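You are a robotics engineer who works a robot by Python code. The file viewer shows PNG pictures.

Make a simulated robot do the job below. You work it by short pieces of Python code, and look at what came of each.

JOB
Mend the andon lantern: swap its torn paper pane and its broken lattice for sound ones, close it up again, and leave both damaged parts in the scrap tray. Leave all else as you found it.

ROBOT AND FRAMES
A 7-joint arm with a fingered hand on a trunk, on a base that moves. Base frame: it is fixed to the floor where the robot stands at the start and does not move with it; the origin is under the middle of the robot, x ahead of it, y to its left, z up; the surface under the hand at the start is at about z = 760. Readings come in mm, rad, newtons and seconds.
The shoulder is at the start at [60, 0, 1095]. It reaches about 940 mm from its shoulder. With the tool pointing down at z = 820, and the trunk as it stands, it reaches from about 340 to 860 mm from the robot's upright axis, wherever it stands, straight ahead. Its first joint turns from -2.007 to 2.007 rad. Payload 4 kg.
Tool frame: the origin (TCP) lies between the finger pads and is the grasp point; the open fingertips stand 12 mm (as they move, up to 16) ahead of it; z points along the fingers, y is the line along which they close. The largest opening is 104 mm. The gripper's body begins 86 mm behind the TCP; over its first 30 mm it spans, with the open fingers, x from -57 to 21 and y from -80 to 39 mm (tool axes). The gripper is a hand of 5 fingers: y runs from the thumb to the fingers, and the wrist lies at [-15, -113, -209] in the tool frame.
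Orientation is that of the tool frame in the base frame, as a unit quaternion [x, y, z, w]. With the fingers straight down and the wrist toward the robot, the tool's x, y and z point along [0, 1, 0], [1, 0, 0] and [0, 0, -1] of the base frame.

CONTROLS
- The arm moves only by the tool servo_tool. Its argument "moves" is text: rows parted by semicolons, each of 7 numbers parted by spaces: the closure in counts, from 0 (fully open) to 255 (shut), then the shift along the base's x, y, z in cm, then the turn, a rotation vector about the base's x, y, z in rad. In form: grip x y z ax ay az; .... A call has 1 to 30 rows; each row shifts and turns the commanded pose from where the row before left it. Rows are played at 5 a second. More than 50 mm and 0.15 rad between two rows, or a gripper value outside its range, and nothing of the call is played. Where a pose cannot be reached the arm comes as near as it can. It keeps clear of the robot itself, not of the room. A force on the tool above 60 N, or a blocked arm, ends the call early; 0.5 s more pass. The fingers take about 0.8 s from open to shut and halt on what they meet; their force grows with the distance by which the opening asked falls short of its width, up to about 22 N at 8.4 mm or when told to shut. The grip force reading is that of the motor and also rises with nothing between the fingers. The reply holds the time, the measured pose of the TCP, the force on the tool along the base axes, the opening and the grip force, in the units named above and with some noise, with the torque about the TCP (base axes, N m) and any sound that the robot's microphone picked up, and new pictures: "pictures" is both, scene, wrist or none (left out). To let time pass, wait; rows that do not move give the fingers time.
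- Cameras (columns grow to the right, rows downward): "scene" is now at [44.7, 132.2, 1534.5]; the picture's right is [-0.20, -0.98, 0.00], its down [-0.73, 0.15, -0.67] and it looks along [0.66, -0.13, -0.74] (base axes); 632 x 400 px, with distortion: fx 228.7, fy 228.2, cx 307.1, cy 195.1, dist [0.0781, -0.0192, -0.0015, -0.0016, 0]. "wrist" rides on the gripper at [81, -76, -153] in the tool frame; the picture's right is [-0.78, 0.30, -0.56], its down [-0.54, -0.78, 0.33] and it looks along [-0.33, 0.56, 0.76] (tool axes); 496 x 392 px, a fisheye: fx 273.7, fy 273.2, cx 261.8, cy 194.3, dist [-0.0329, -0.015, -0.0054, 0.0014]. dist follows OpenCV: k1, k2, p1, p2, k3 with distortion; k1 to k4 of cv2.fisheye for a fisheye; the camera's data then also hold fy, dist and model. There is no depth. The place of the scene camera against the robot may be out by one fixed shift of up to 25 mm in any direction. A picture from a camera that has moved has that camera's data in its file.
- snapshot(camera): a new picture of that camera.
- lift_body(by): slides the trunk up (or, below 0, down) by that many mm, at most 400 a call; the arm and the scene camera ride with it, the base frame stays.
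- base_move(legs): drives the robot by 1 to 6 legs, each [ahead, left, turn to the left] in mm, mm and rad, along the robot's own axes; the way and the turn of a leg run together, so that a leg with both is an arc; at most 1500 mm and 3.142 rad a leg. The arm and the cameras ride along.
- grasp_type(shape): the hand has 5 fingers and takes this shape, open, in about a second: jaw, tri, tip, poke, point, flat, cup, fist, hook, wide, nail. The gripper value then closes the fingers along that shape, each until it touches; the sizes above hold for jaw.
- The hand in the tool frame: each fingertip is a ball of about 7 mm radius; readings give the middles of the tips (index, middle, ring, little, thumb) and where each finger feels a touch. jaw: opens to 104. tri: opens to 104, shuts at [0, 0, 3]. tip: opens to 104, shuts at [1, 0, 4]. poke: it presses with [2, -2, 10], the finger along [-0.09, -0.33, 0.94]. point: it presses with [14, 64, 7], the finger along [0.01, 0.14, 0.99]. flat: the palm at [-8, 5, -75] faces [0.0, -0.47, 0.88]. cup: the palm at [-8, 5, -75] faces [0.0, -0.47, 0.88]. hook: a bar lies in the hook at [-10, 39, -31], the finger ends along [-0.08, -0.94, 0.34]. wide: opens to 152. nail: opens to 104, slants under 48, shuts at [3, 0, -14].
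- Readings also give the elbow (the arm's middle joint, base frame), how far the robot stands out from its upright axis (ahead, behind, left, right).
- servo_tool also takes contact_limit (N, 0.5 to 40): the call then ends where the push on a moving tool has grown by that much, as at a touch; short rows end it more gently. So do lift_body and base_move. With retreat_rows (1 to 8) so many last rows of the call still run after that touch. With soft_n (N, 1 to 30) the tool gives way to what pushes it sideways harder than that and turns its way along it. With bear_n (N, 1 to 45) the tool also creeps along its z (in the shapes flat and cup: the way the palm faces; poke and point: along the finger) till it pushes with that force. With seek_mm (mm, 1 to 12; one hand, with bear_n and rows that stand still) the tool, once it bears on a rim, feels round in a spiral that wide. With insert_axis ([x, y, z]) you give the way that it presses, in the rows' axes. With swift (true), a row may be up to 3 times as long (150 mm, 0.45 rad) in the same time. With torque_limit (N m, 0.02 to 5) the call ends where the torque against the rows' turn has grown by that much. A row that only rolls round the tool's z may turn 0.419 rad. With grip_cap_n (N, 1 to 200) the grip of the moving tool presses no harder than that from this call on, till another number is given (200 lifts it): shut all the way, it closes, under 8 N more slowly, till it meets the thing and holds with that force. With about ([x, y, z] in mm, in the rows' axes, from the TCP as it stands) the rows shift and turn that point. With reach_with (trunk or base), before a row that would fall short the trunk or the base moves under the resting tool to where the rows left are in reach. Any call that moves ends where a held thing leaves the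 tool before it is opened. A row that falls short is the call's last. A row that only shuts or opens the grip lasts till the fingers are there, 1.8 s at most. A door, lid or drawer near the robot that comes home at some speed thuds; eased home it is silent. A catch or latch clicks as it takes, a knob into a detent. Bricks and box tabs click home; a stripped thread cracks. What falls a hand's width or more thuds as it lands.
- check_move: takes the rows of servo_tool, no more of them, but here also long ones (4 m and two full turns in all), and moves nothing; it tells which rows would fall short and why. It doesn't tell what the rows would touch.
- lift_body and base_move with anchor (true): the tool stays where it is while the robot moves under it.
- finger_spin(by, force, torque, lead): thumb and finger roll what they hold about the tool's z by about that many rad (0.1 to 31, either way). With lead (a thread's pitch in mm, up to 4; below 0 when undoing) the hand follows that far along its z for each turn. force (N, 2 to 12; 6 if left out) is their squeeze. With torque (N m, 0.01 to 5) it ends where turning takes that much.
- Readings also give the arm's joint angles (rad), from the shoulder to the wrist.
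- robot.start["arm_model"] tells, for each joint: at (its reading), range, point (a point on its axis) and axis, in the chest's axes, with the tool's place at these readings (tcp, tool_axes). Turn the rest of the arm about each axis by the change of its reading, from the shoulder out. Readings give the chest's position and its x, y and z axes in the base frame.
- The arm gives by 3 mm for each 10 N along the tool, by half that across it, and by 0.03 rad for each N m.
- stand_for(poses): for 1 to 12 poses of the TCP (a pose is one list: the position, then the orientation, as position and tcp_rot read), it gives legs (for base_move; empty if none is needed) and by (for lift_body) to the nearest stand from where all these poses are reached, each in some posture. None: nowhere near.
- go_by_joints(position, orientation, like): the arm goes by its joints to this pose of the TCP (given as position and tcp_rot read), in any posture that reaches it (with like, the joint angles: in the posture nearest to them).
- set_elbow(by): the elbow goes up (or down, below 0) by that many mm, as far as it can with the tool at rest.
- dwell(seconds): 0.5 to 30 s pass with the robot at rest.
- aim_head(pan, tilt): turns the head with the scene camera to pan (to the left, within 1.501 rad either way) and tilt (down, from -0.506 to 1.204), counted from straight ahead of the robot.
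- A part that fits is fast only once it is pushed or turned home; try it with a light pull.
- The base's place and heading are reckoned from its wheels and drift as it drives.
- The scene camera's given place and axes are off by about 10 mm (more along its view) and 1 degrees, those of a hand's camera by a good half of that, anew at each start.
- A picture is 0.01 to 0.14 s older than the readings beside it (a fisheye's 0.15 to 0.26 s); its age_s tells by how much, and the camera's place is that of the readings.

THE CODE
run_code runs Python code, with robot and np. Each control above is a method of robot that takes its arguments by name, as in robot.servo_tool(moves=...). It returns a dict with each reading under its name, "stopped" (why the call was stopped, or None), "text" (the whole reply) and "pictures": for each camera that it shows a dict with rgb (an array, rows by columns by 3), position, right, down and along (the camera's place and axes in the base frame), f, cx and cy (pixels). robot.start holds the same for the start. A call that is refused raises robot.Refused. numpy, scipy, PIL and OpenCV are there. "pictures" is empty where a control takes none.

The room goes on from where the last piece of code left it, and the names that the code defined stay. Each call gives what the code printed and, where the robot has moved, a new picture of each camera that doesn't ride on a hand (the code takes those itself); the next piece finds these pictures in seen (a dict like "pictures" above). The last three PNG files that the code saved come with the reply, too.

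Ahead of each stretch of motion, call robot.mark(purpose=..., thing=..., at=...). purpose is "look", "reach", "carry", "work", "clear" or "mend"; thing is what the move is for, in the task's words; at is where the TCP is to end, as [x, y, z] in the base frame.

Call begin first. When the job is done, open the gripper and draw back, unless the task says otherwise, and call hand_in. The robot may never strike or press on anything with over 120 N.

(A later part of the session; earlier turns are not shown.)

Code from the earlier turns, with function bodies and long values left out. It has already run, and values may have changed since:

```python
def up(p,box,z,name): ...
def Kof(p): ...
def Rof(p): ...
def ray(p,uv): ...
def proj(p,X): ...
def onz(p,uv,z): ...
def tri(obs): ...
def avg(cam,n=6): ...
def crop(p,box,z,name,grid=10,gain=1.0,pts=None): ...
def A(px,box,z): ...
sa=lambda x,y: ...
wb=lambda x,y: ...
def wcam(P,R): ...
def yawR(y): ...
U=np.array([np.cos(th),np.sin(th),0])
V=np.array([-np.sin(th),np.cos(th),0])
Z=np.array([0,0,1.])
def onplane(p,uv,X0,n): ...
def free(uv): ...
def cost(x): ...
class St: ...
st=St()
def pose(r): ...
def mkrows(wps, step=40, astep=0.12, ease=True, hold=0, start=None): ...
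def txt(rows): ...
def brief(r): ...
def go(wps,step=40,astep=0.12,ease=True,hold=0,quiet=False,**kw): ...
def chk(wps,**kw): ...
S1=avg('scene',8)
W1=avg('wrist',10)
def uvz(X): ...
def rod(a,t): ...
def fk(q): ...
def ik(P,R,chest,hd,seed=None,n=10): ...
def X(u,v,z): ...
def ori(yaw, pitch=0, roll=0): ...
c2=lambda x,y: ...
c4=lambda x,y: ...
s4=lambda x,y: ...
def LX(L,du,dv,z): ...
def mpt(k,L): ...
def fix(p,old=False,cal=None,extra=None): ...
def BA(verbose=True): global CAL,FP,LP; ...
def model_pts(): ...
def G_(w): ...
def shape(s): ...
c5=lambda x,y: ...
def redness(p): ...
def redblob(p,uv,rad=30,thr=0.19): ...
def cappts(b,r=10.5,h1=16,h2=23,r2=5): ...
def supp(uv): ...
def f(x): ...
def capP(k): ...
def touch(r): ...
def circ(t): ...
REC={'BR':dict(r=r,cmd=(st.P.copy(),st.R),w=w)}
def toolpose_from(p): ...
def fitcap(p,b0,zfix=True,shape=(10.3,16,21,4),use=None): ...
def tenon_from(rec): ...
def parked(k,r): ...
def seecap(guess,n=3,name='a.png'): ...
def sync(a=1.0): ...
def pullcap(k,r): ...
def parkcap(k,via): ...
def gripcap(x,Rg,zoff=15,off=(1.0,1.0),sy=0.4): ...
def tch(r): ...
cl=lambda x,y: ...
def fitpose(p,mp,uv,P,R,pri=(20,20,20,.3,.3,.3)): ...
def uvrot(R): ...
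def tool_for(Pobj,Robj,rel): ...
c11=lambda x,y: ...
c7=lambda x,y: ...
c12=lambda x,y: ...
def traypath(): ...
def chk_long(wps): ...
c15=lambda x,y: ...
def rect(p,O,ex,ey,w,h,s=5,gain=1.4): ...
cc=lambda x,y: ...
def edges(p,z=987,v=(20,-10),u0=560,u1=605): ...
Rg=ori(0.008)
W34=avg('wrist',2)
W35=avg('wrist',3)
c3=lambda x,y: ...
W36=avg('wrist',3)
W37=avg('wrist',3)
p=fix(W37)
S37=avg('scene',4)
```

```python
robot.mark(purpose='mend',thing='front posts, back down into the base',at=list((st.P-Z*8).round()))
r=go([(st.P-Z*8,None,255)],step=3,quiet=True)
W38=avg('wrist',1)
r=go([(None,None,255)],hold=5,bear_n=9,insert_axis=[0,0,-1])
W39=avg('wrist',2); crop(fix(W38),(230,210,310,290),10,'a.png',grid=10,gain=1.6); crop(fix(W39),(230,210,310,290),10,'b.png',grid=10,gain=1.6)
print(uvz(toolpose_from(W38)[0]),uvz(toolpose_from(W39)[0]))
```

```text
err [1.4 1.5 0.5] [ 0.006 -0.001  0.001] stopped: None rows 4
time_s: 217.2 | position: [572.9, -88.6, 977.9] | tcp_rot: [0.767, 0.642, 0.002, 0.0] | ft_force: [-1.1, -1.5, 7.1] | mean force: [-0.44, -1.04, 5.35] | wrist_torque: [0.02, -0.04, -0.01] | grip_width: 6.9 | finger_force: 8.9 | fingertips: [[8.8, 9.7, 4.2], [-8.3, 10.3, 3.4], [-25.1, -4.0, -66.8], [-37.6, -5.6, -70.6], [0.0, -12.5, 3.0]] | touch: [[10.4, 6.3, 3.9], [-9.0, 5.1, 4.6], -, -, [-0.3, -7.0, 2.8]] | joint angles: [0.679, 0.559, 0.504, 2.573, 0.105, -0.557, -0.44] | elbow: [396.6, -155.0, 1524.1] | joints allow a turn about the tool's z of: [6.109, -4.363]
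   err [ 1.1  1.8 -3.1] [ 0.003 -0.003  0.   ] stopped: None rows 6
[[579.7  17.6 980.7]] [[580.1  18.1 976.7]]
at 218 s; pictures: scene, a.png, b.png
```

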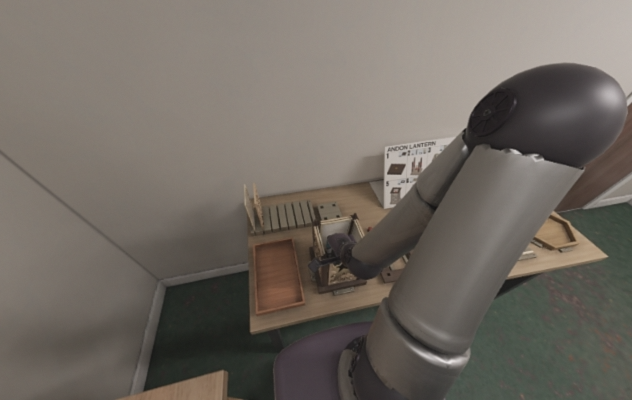

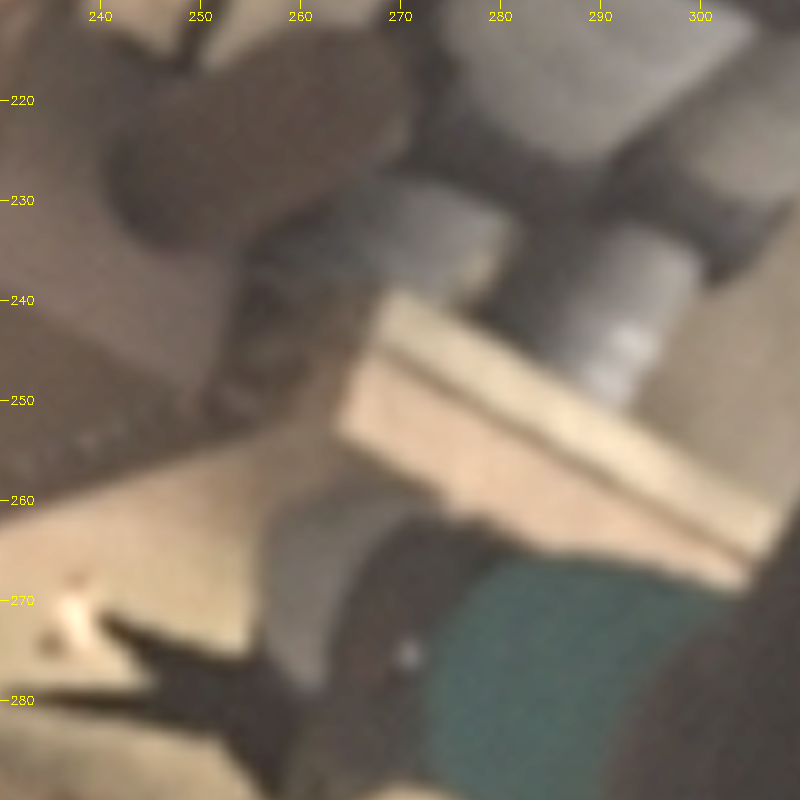

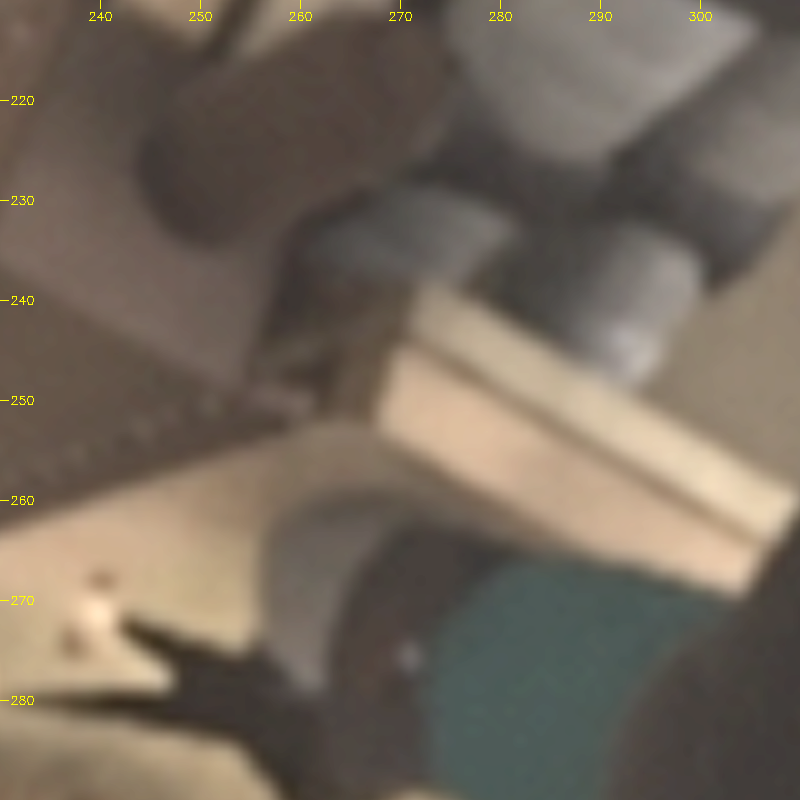

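```python
p=W1
Ca=tri([(S1,(411,99)),(W1,(81.5,37.5))])[0]
crop(p,(115,85,195,195),10,'a.png',grid=0,gain=1.15)
w=REC['frame']['down'][1]; crop(w,(330,0,496,140),7,'b.png',grid=0,gain=1.0)
```

```text
at 218 s; pictures: a.png, b.png
```

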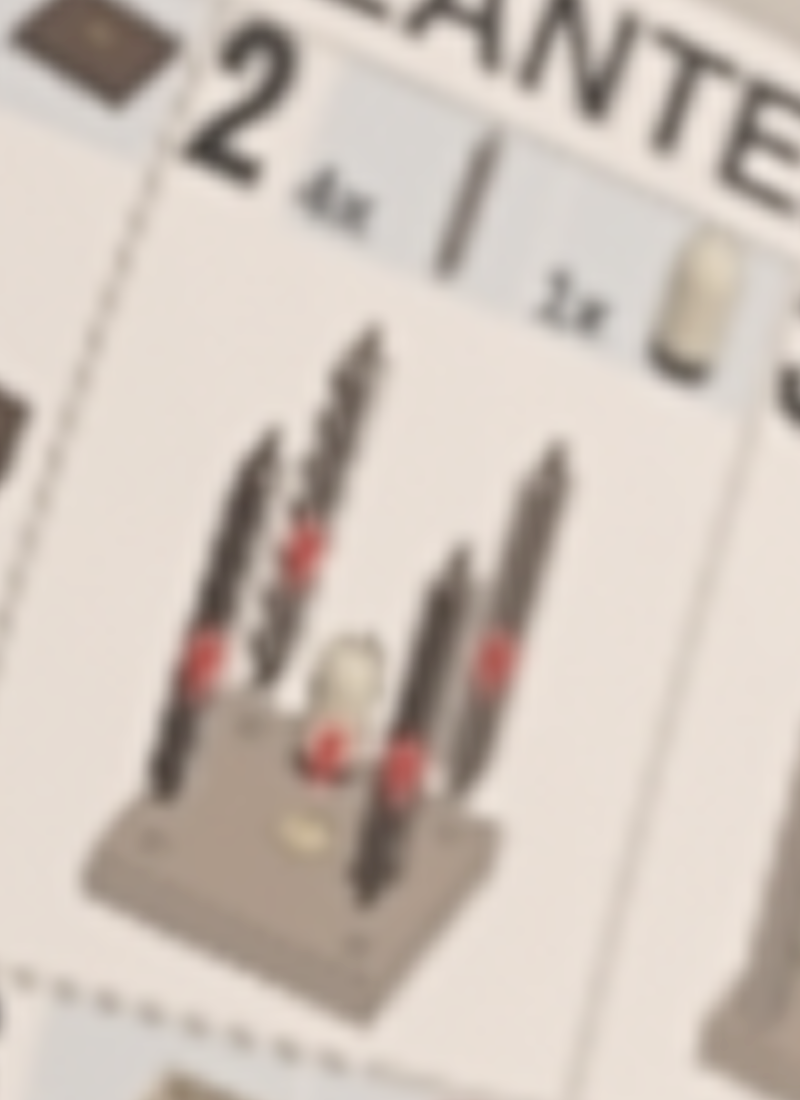

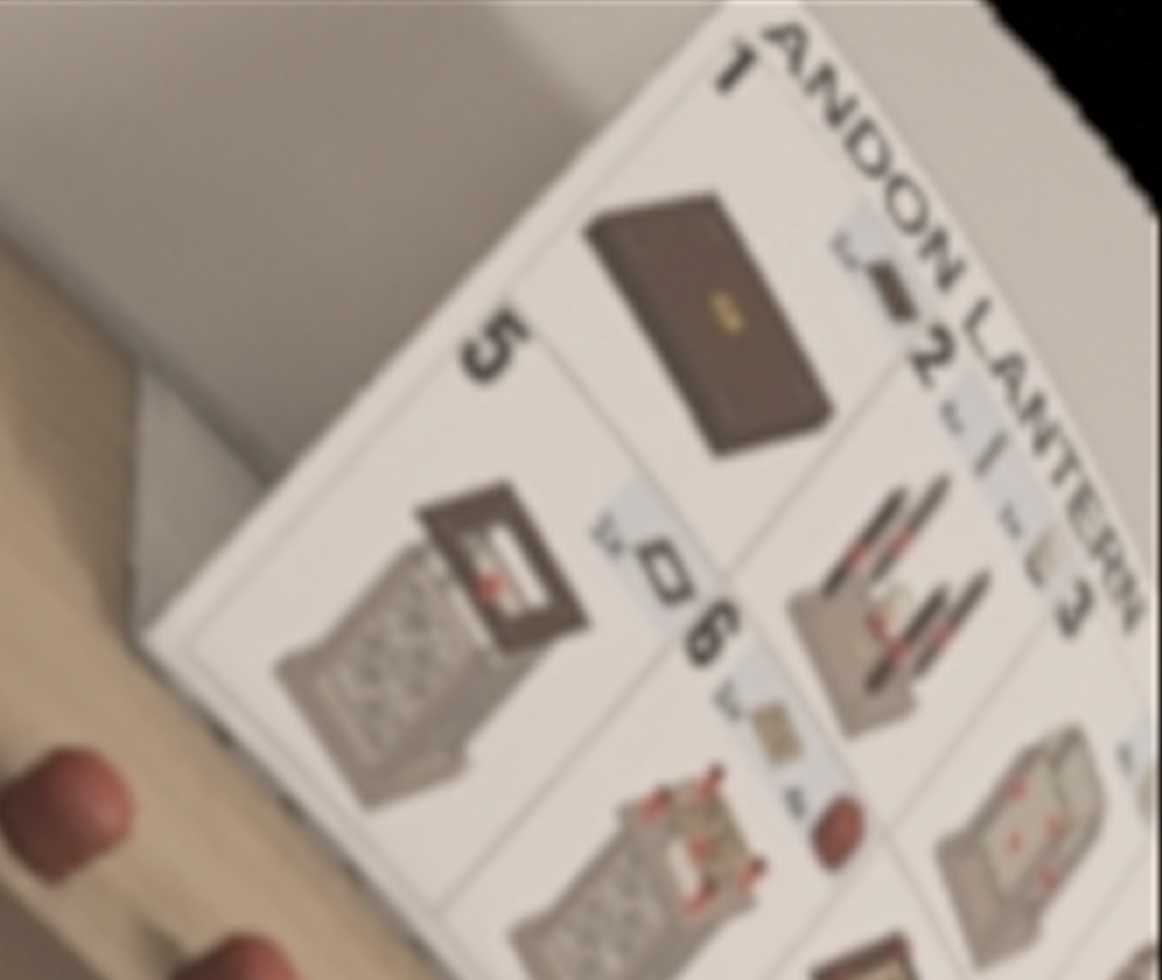

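```python
robot.mark(purpose='mend',thing='broken lattice and torn pane: grip anew at the middle',at=list(X(578.5,-29,984.5).round()))
r=go([(st.P+Z*2.5-U*1.5,Rg,G_(16))],hold=2,quiet=True)
r=go([(X(577.5,4,983),Rg,G_(16))],step=2.5,quiet=True)
W40=avg('wrist',2); crop(fix(W40),(170,150,330,310),6.5,'b.png',grid=10,gain=1.5)
r=go([(X(578,-29,984.5),Rg,G_(16))],step=8,hold=1)
W41=avg('wrist',3); p=fix(W41); crop(p,(120,60,380,340),4,'a.png',grid=20,gain=1.4)
print(uvz(toolpose_from(W41)[0])); print([(float(a),b) for a,b in edges(p,v=(20,5),u0=562,u1=595)])
```

```text
err [-0.7 -0.8 -3. ] [-0.002  0.006  0.   ] stopped: None rows 3
   err [-0.6  0.4 -2.1] [-0.002  0.006  0.   ] stopped: None rows 7
time_s: 222.0 | position: [561.7, -135.5, 981.2] | tcp_rot: [0.767, 0.642, -0.002, -0.001] | ft_force: [0.5, 0.2, 0.5] | wrist_torque: [-0.02, -0.01, 0.0] | grip_width: 15.2 | finger_force: 0.1 | fingertips: [[9.7, 15.2, 4.4], [-8.0, 14.5, 4.1], [-24.4, -7.6, -55.6], [-36.6, -7.7, -61.9], [-0.1, -15.8, 3.1]] | joint angles: [0.906, 0.538, 0.513, 2.541, -0.133, -0.45, -0.405] | elbow: [359.0, -176.1, 1525.2] | joints allow a turn about the tool's z of: [6.283, -4.189]
   err [-1.1 -0.7 -3.3] [-0.001  0.004  0.   ] stopped: None rows 7
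[[577.6 -29.6 981.1]]
[(564.6, 11), (566.8, 5), (571.8, 17), (577.9, -49), (580.1, 41), (584.1, -10), (588.2, -11), (590.5, -11), (592.9, 5)]
at 222 s; pictures: scene, b.png, a.png
```

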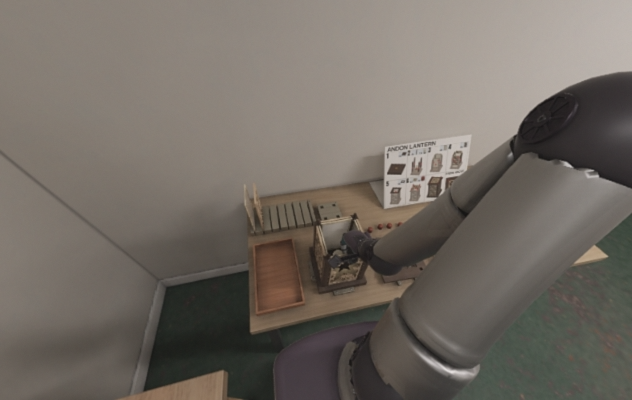

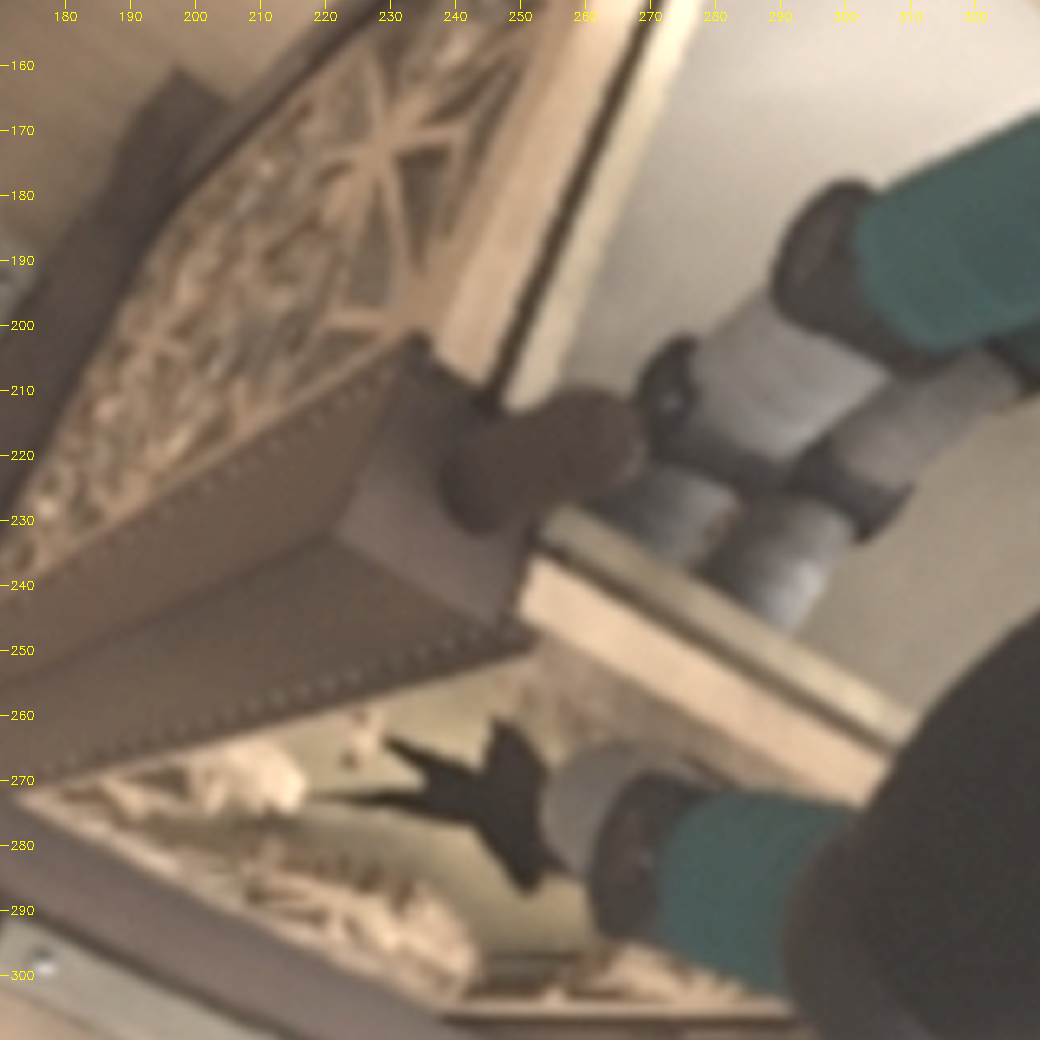

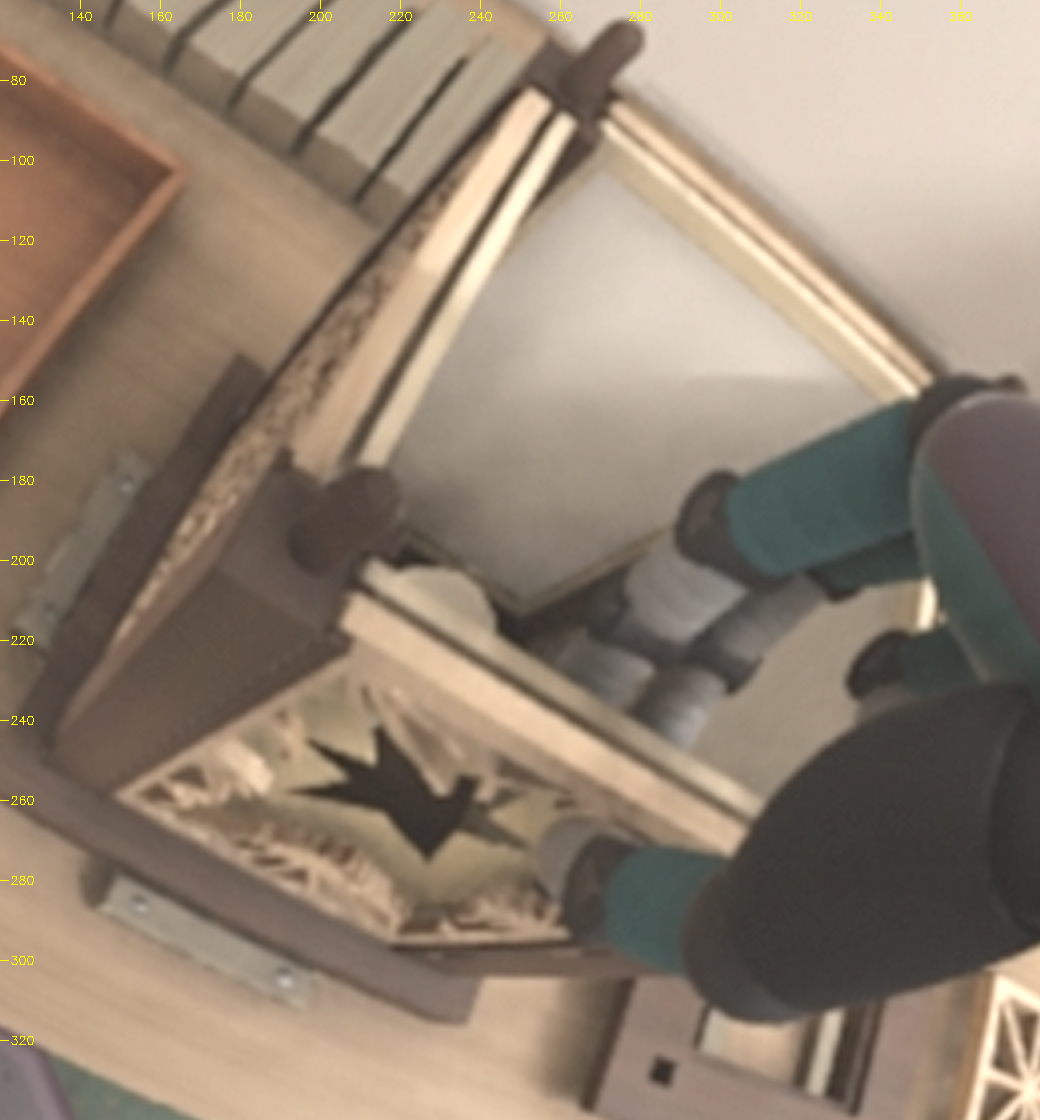

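```python
print(uvz(st.P),st.g)
w=avg('wrist',3); s=avg('scene',3)
from PIL import Image
Image.fromarray(np.uint8(w['rgb'])).resize((992,784),Image.LANCZOS).save('w.png')
Image.fromarray(np.uint8(s['rgb'])).resize((1264,800),Image.LANCZOS).save('s.png')
```

```text
[[578.  -29.  984.5]] 216
at 222 s; pictures: w.png, s.png
```

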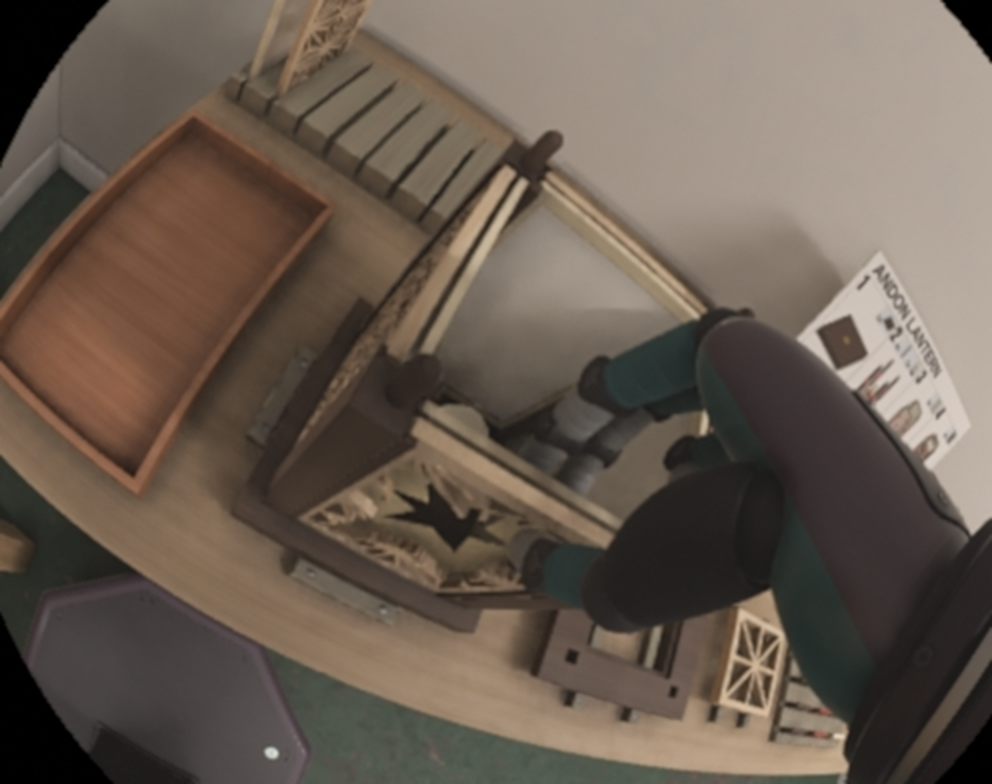

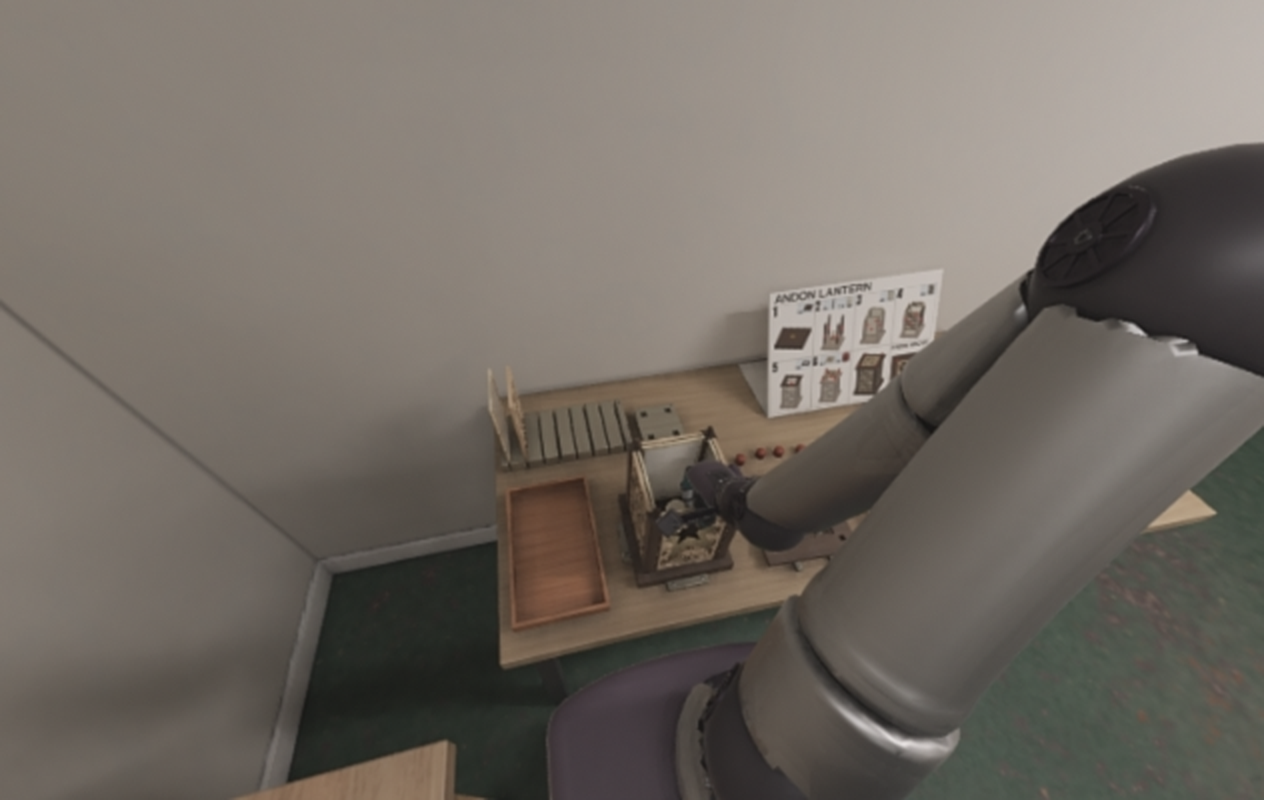

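```python
Rg=ori(0.008)
sync(1.0)
robot.mark(purpose='reach',thing='broken lattice',at=[float(x) for x in X(579,-29.3,985.5)])
r=go([(X(579,-29.3,985.5),Rg,G_(16))],hold=1)
print(uvz(pose(r)[0]))
r=go([(None,None,255)],hold=2,grip_cap_n=12)
print(uvz(pose(r)[0]),r['opening'] if 'opening' in r else r.keys(), tch(r))
w0=fix(avg('wrist',4))
print(edges(w0))
crop(w0,(180,170,330,320),6,'a.png')
print(r['text'])
```

```text
time_s: 222.6 | position: [563.9, -135.9, 985.9] | tcp_rot: [0.767, 0.642, -0.003, -0.001] | ft_force: [0.8, -1.3, 0.1] | wrist_torque: [-0.05, 0.01, 0.03] | grip_width: 15.2 | finger_force: 0.1 | fingertips: [[9.7, 15.2, 4.4], [-8.0, 14.5, 4.1], [-24.4, -7.6, -55.6], [-36.6, -7.7, -61.9], [-0.1, -15.8, 3.1]] | joint angles: [0.911, 0.52, 0.524, 2.538, -0.133, -0.431, -0.394] | elbow: [359.1, -171.2, 1531.2] | joints allow a turn about the tool's z of: [6.283, -4.014]
   err [ 0.2 -0.6  0.4] [-0.002  0.006  0.   ] stopped: None rows 2
[[579.3 -29.9 985.9]]
time_s: 228.2 | position: [564.0, -136.1, 985.8] | tcp_rot: [0.767, 0.641, -0.002, 0.0] | ft_force: [0.3, -0.7, -0.4] | mean force: [0.12, -0.23, 0.22] | wrist_torque: [0.01, 0.0, -0.07] | grip_width: 4.3 | finger_force: 12.0 | fingertips: [[10.0, 9.1, 5.4], [-9.0, 9.3, 4.0], [-25.0, -5.8, -64.9], [-36.7, -6.0, -70.5], [-0.1, -13.3, 3.0]] | touch: [[9.2, 5.2, 4.5], [-9.3, 4.3, 4.9], -, -, [0.0, -8.9, 3.2]] | joint angles: [0.911, 0.52, 0.524, 2.538, -0.133, -0.433, -0.394] | elbow: [359.1, -171.2, 1531.2] | joints allow a turn about the tool's z of: [6.283, -4.014]
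   err [ 0.3 -0.8  0.3] [-0.003  0.003 -0.002] stopped: None rows 3
[[579.4 -30.  985.8]] dict_keys(['stopped', 'text', 'time_s', 'position', 'tcp_rot', 'ft_force', 'mean force', 'wrist_torque', 'grip_width', 'finger_force', 'shape', 'fingertips', 'touch', 'joint angles', 'elbow', "joints allow a turn about the tool's z of", 'trunk travel left (down, up)', 'robot x, y, heading', 'stands out', 'chest position', 'chest axes', 'head pan, tilt', 'pictures']) [[9.2, 5.2, 4.5], [-9.3, 4.3, 4.9], [0.0, -8.9, 3.2]]
[(np.float64(560.6), 6), (np.float64(563.8), -5), (np.float64(566.1), 16), (np.float64(570.1), 23), (np.float64(576.2), -45), (np.float64(578.0), 43), (np.float64(582.2), -28), (np.float64(590.5), -7)]
time_s: 228.2
position: [564.0, -136.1, 985.8]
tcp_rot: [0.767, 0.641, -0.002, 0.0]
ft_force: [0.3, -0.7, -0.4]
mean force: [0.12, -0.23, 0.22]
wrist_torque: [0.01, 0.0, -0.07]
grip_width: 4.3
finger_force: 12.0
shape: tri
fingertips: [[10.0, 9.1, 5.4], [-9.0, 9.3, 4.0], [-25.0, -5.8, -64.9], [-36.7, -6.0, -70.5], [-0.1, -13.3, 3.0]]
touch: [[9.2, 5.2, 4.5], [-9.3, 4.3, 4.9], -, -, [0.0, -8.9, 3.2]]
joint angles: [0.911, 0.52, 0.524, 2.538, -0.133, -0.433, -0.394]
elbow: [359.1, -171.2, 1531.2]
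joints allow a turn about the tool's z of: [6.283, -4.014]
trunk travel left (down, up): [-807.0, 183.0]
robot x, y, heading: [220.1, -4.0, -0.181]
stands out: [413.0, 276.0, 276.0, 276.0]
chest position: [221.4, -3.5, 1227.2]
chest axes: [[0.9825, -0.1863, -0.0008], [0.1863, 0.9825, 0.0], [0.0008, -0.0001, 1.0]]
head pan, tilt: [-0.197, 0.836]
at 228 s; pictures: scene, a.png
```

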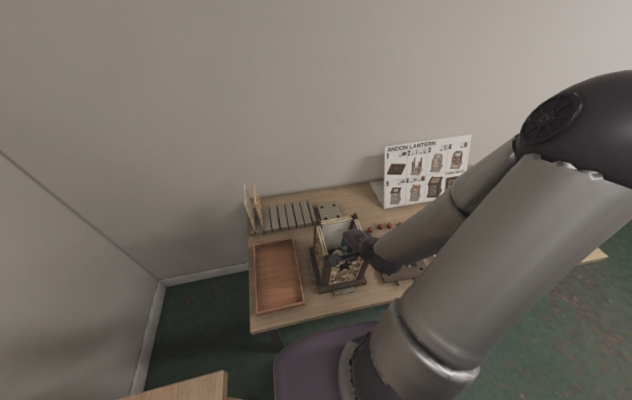

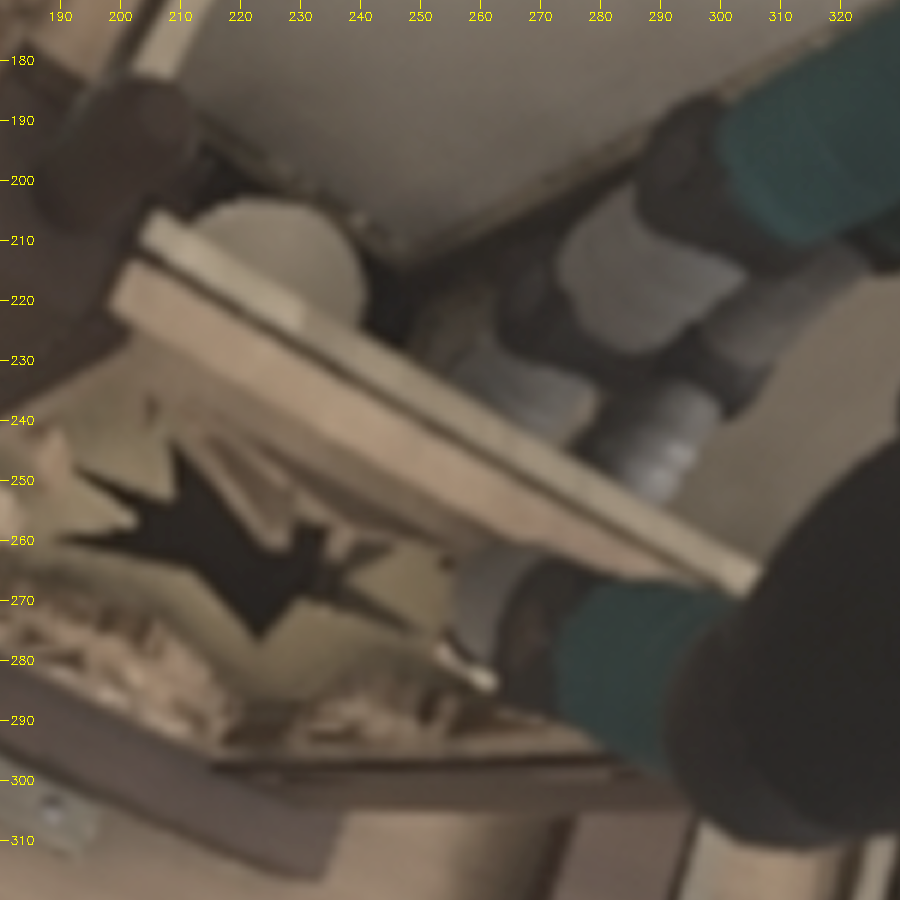

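```python
robot.mark(purpose='work',thing='broken lattice',at=[float(x) for x in X(579,-29.3,998)])
r=go([(X(579,-29.3,998),Rg,255)],step=4,hold=3)
print(uvz(pose(r)[0]))
w1=fix(avg('wrist',4))
print(edges(w1,z=999.5))
crop(w1,(110,130,330,330),4.5,'a.png')
crop(w0,(110,130,330,330),4.5,'b.png')
```

```text
time_s: 229.9 | position: [563.9, -136.5, 997.3] | tcp_rot: [0.767, 0.641, -0.002, 0.0] | ft_force: [0.5, -0.4, -2.0] | mean force: [0.03, 0.2, -1.79] | wrist_torque: [0.01, -0.05, -0.04] | grip_width: 3.7 | finger_force: 12.2 | fingertips: [[10.0, 9.1, 5.4], [-9.0, 9.3, 4.0], [-25.0, -5.8, -64.9], [-36.7, -6.0, -70.5], [-0.1, -13.3, 3.0]] | touch: [[8.9, 3.5, 5.1], [-9.1, 4.0, 3.8], -, -, [-0.3, -7.9, 3.4]] | joint angles: [0.942, 0.459, 0.565, 2.543, -0.147, -0.379, -0.356] | elbow: [344.3, -155.5, 1539.8] | joints allow a turn about the tool's z of: [6.283, -4.189]
   err [ 0.2 -1.2 -0.7] [-0.003  0.003 -0.002] stopped: None rows 8
[[579.4 -30.4 997.3]]
[(np.float64(560.6), 5), (np.float64(563.9), -6), (np.float64(566.2), 15), (np.float64(570.4), 22), (np.float64(576.5), -44), (np.float64(578.3), 43), (np.float64(582.6), -36), (np.float64(587.8), -11), (np.float64(589.5), 5)]
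at 230 s; pictures: scene, a.png, b.png
```

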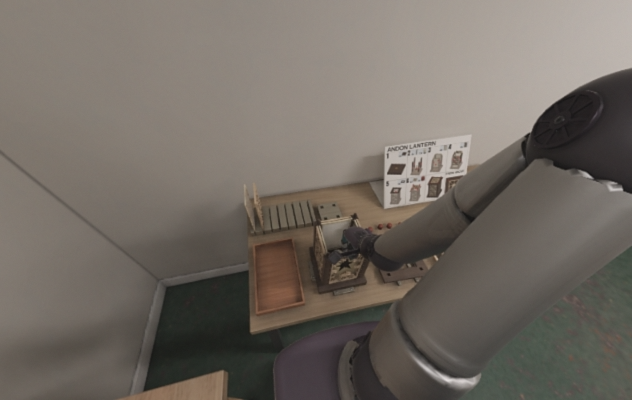

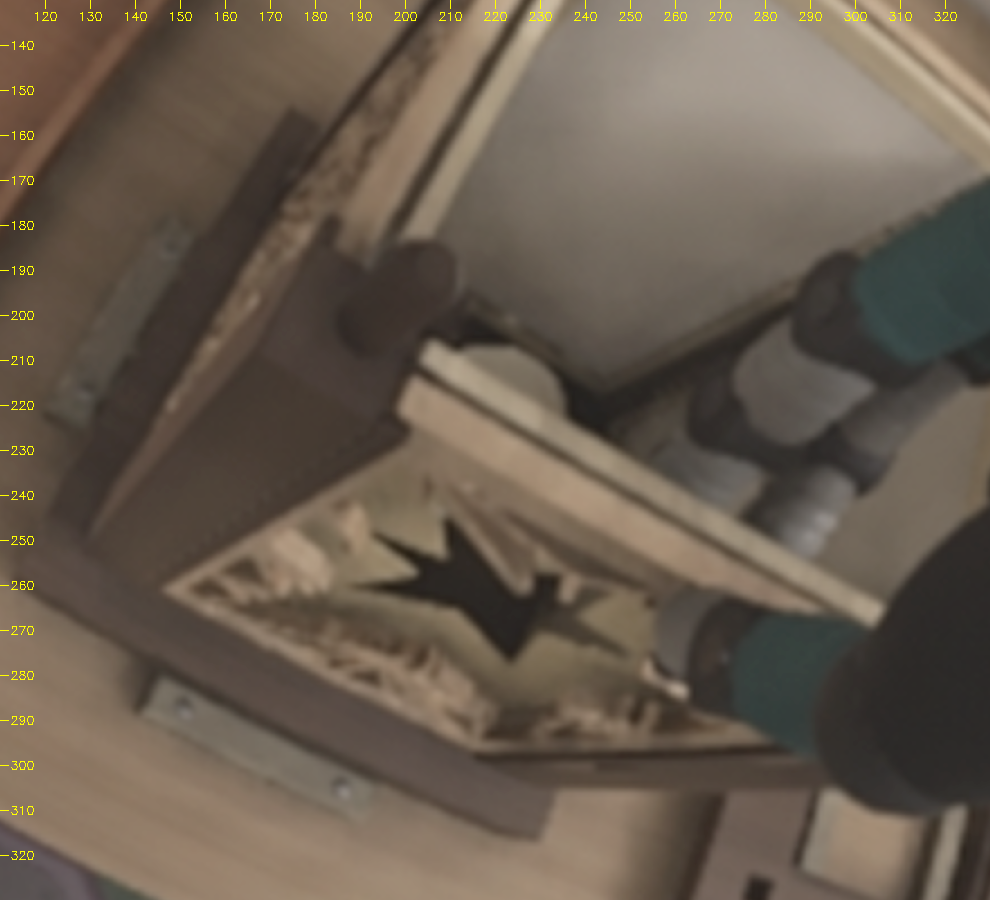

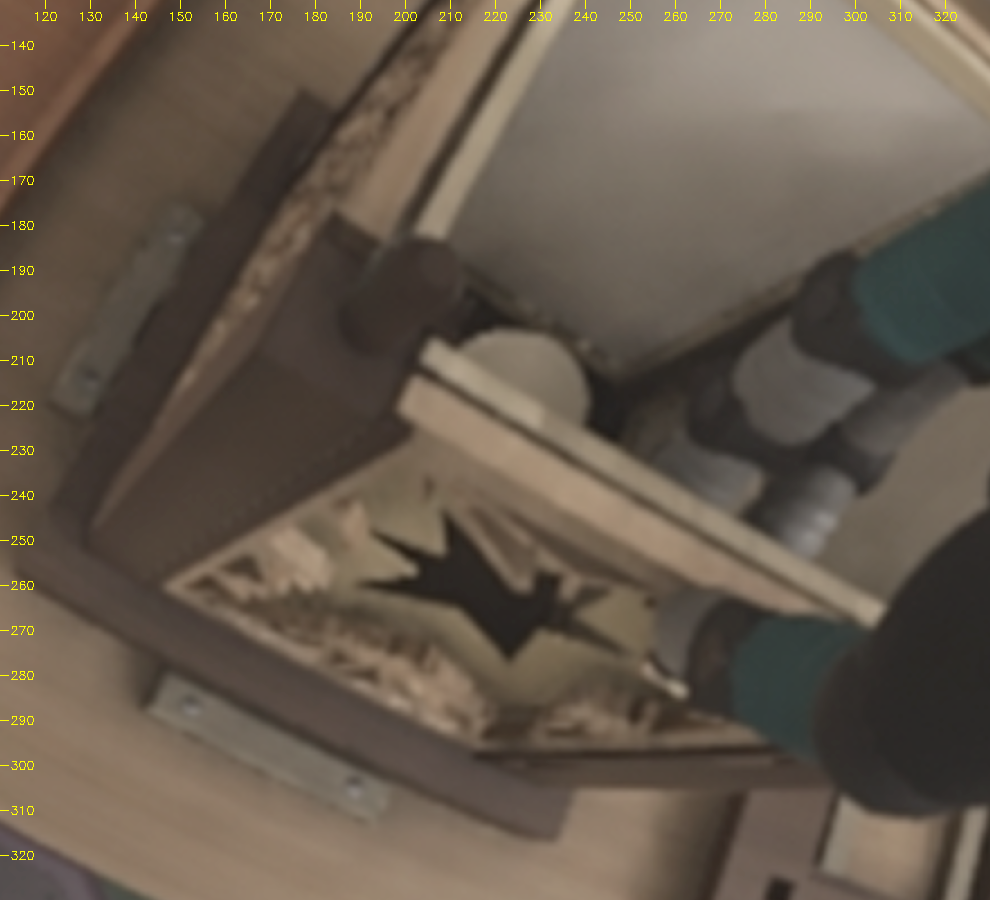

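```python
robot.mark(purpose='work',thing='broken lattice',at=[float(x) for x in X(592,-29.3,999)])
r=go([(X(593,-29.3,999.2),Rg,255)],step=2,ease=False,contact_limit=2.2)
print(uvz(pose(r)[0]))
r=robot.dwell(seconds=0.6); st.last=r; print(r['mean force'], uvz(pose(r)[0]), uvz(np.array(r['mean force'])), tch(r))
w2=fix(avg('wrist',4))
print(edges(w2,z=999.5,u0=570,u1=615))
crop(w2,(110,50,380,330),3.5,'a.png')
```

```text
time_s: 232.3 | position: [577.5, -137.5, 998.9] | tcp_rot: [0.767, 0.641, -0.003, -0.001] | ft_force: [-1.4, 0.3, -2.0] | wrist_torque: [0.03, 0.02, -0.07] | grip_width: 4.0 | finger_force: 11.6 | fingertips: [[9.3, 8.3, 5.1], [-8.0, 8.7, 4.1], [-25.0, -5.8, -64.9], [-36.7, -6.0, -70.5], [-0.1, -13.3, 3.0]] | touch: [[10.0, 4.2, 4.3], [-7.0, 4.3, 3.1], -, -, [-0.1, -7.9, 3.8]] | joint angles: [0.901, 0.463, 0.553, 2.506, -0.115, -0.354, -0.36] | elbow: [352.4, -150.5, 1542.0] | joints allow a turn about the tool's z of: [6.283, -4.014] | stopped in row 8: the force on the tool changed by as much as was asked; the commanded pose now lies on the row's line, as far along as the tool got
   err [ 0.   0.4 -0.3] [-0.002  0.006 -0.002] stopped: stopped in row 8: the force on the tool changed by as much as was asked; the commanded pose now lies on the row's line, as far along as the tool got rows 8
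[[592.9 -28.9 998.9]]
[-1.56, 0.3, -1.9] [[592.8 -28.9 998.8]] [[-1.6  0.  -1.9]] [[10.0, 3.9, 4.6], [-8.2, 3.9, 3.7], [0.7, -8.9, 3.8]]
[(np.float64(575.1), -5), (np.float64(579.1), 20), (np.float64(583.7), 21), (np.float64(589.8), -43), (np.float64(591.5), 42), (np.float64(595.8), -53), (np.float64(597.5), 4)]
at 233 s; pictures: scene, a.png
```

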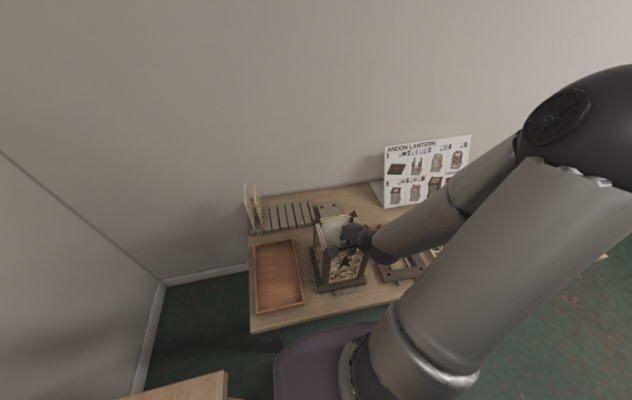

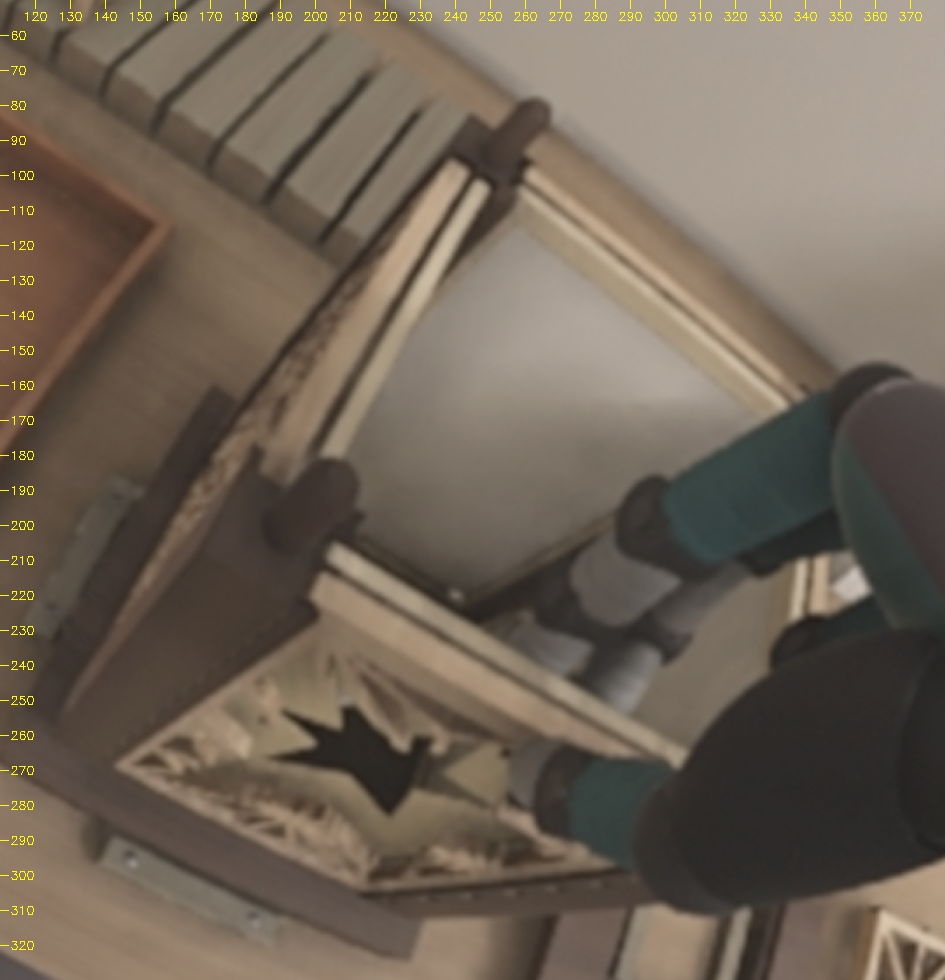

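```python
def rawrows(lst,**kw):
    # lst: (grip, du, dv, dz) in mm
    rows=[]
    for g,du,dv,dz in lst:
        d=(du*U+dv*V+dz*Z)/10
        rows.append("%d %.4f %.4f %.4f 0 0 0"%(g,*d))
    r=robot.servo_tool(moves="; ".join(rows),**kw); st.last=r; st.P,st.R=pose(r); st.g=lst[-1][0]
    print('t',r['time_s'],'uvz',uvz(st.P),'F',uvz(np.array(r['ft_force'])),'mean',uvz(np.array(r['mean force'])) if r.get('mean force') is not None else None,'w',r['grip_width'],'f',r['finger_force'],'stop',r['stopped'])
    print('  tips',r['fingertips'],'touch',r.get('touch'))
    return r
r=rawrows([(255,0,0,0)]*4+[(G_(7),0,0,0)]*3+[(G_(10.6),0.3,0,0)]+[(G_(10.6),0,0,0)]*3,bear_n=2.8,insert_axis=[float(x) for x in U])
print(r['text'][-400:])
w3=fix(avg('wrist',4))
print(edges(w3,z=999.5,u0=570,u1=615))
crop(w3,(110,130,330,330),4.5,'a.png')
```

```text
t 235.5 uvz [[598.4 -29.1 999. ]] F [[ 0.1 -0.1  0.7]] mean [[ 0.  -0.3 -0. ]] w 10.1 f 0.0 stop None
  tips [[9.2, 12.3, 4.2], [-8.4, 11.6, 3.9], [-25.1, -6.6, -56.1], [-36.0, -8.2, -63.2], [-0.1, -13.3, 3.0]] touch None
6, -0.346, -0.361]
elbow: [353.6, -156.6, 1539.8]
joints allow a turn about the tool's z of: [6.283, -4.014]
trunk travel left (down, up): [-807.0, 183.0]
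robot x, y, heading: [220.2, -4.0, -0.181]
stands out: [435.0, 276.0, 276.0, 276.0]
chest position: [221.5, -3.4, 1227.2]
chest axes: [[0.9825, -0.1863, -0.0008], [0.1863, 0.9825, -0.0001], [0.0008, -0.0001, 1.0]]
head pan, tilt: [-0.197, 0.836]
[(np.float64(574.7), -57), (np.float64(576.9), 47), (np.float64(580.9), -35), (np.float64(598.4), -12), (np.float64(601.7), 8)]
at 236 s; pictures: scene, a.png
```

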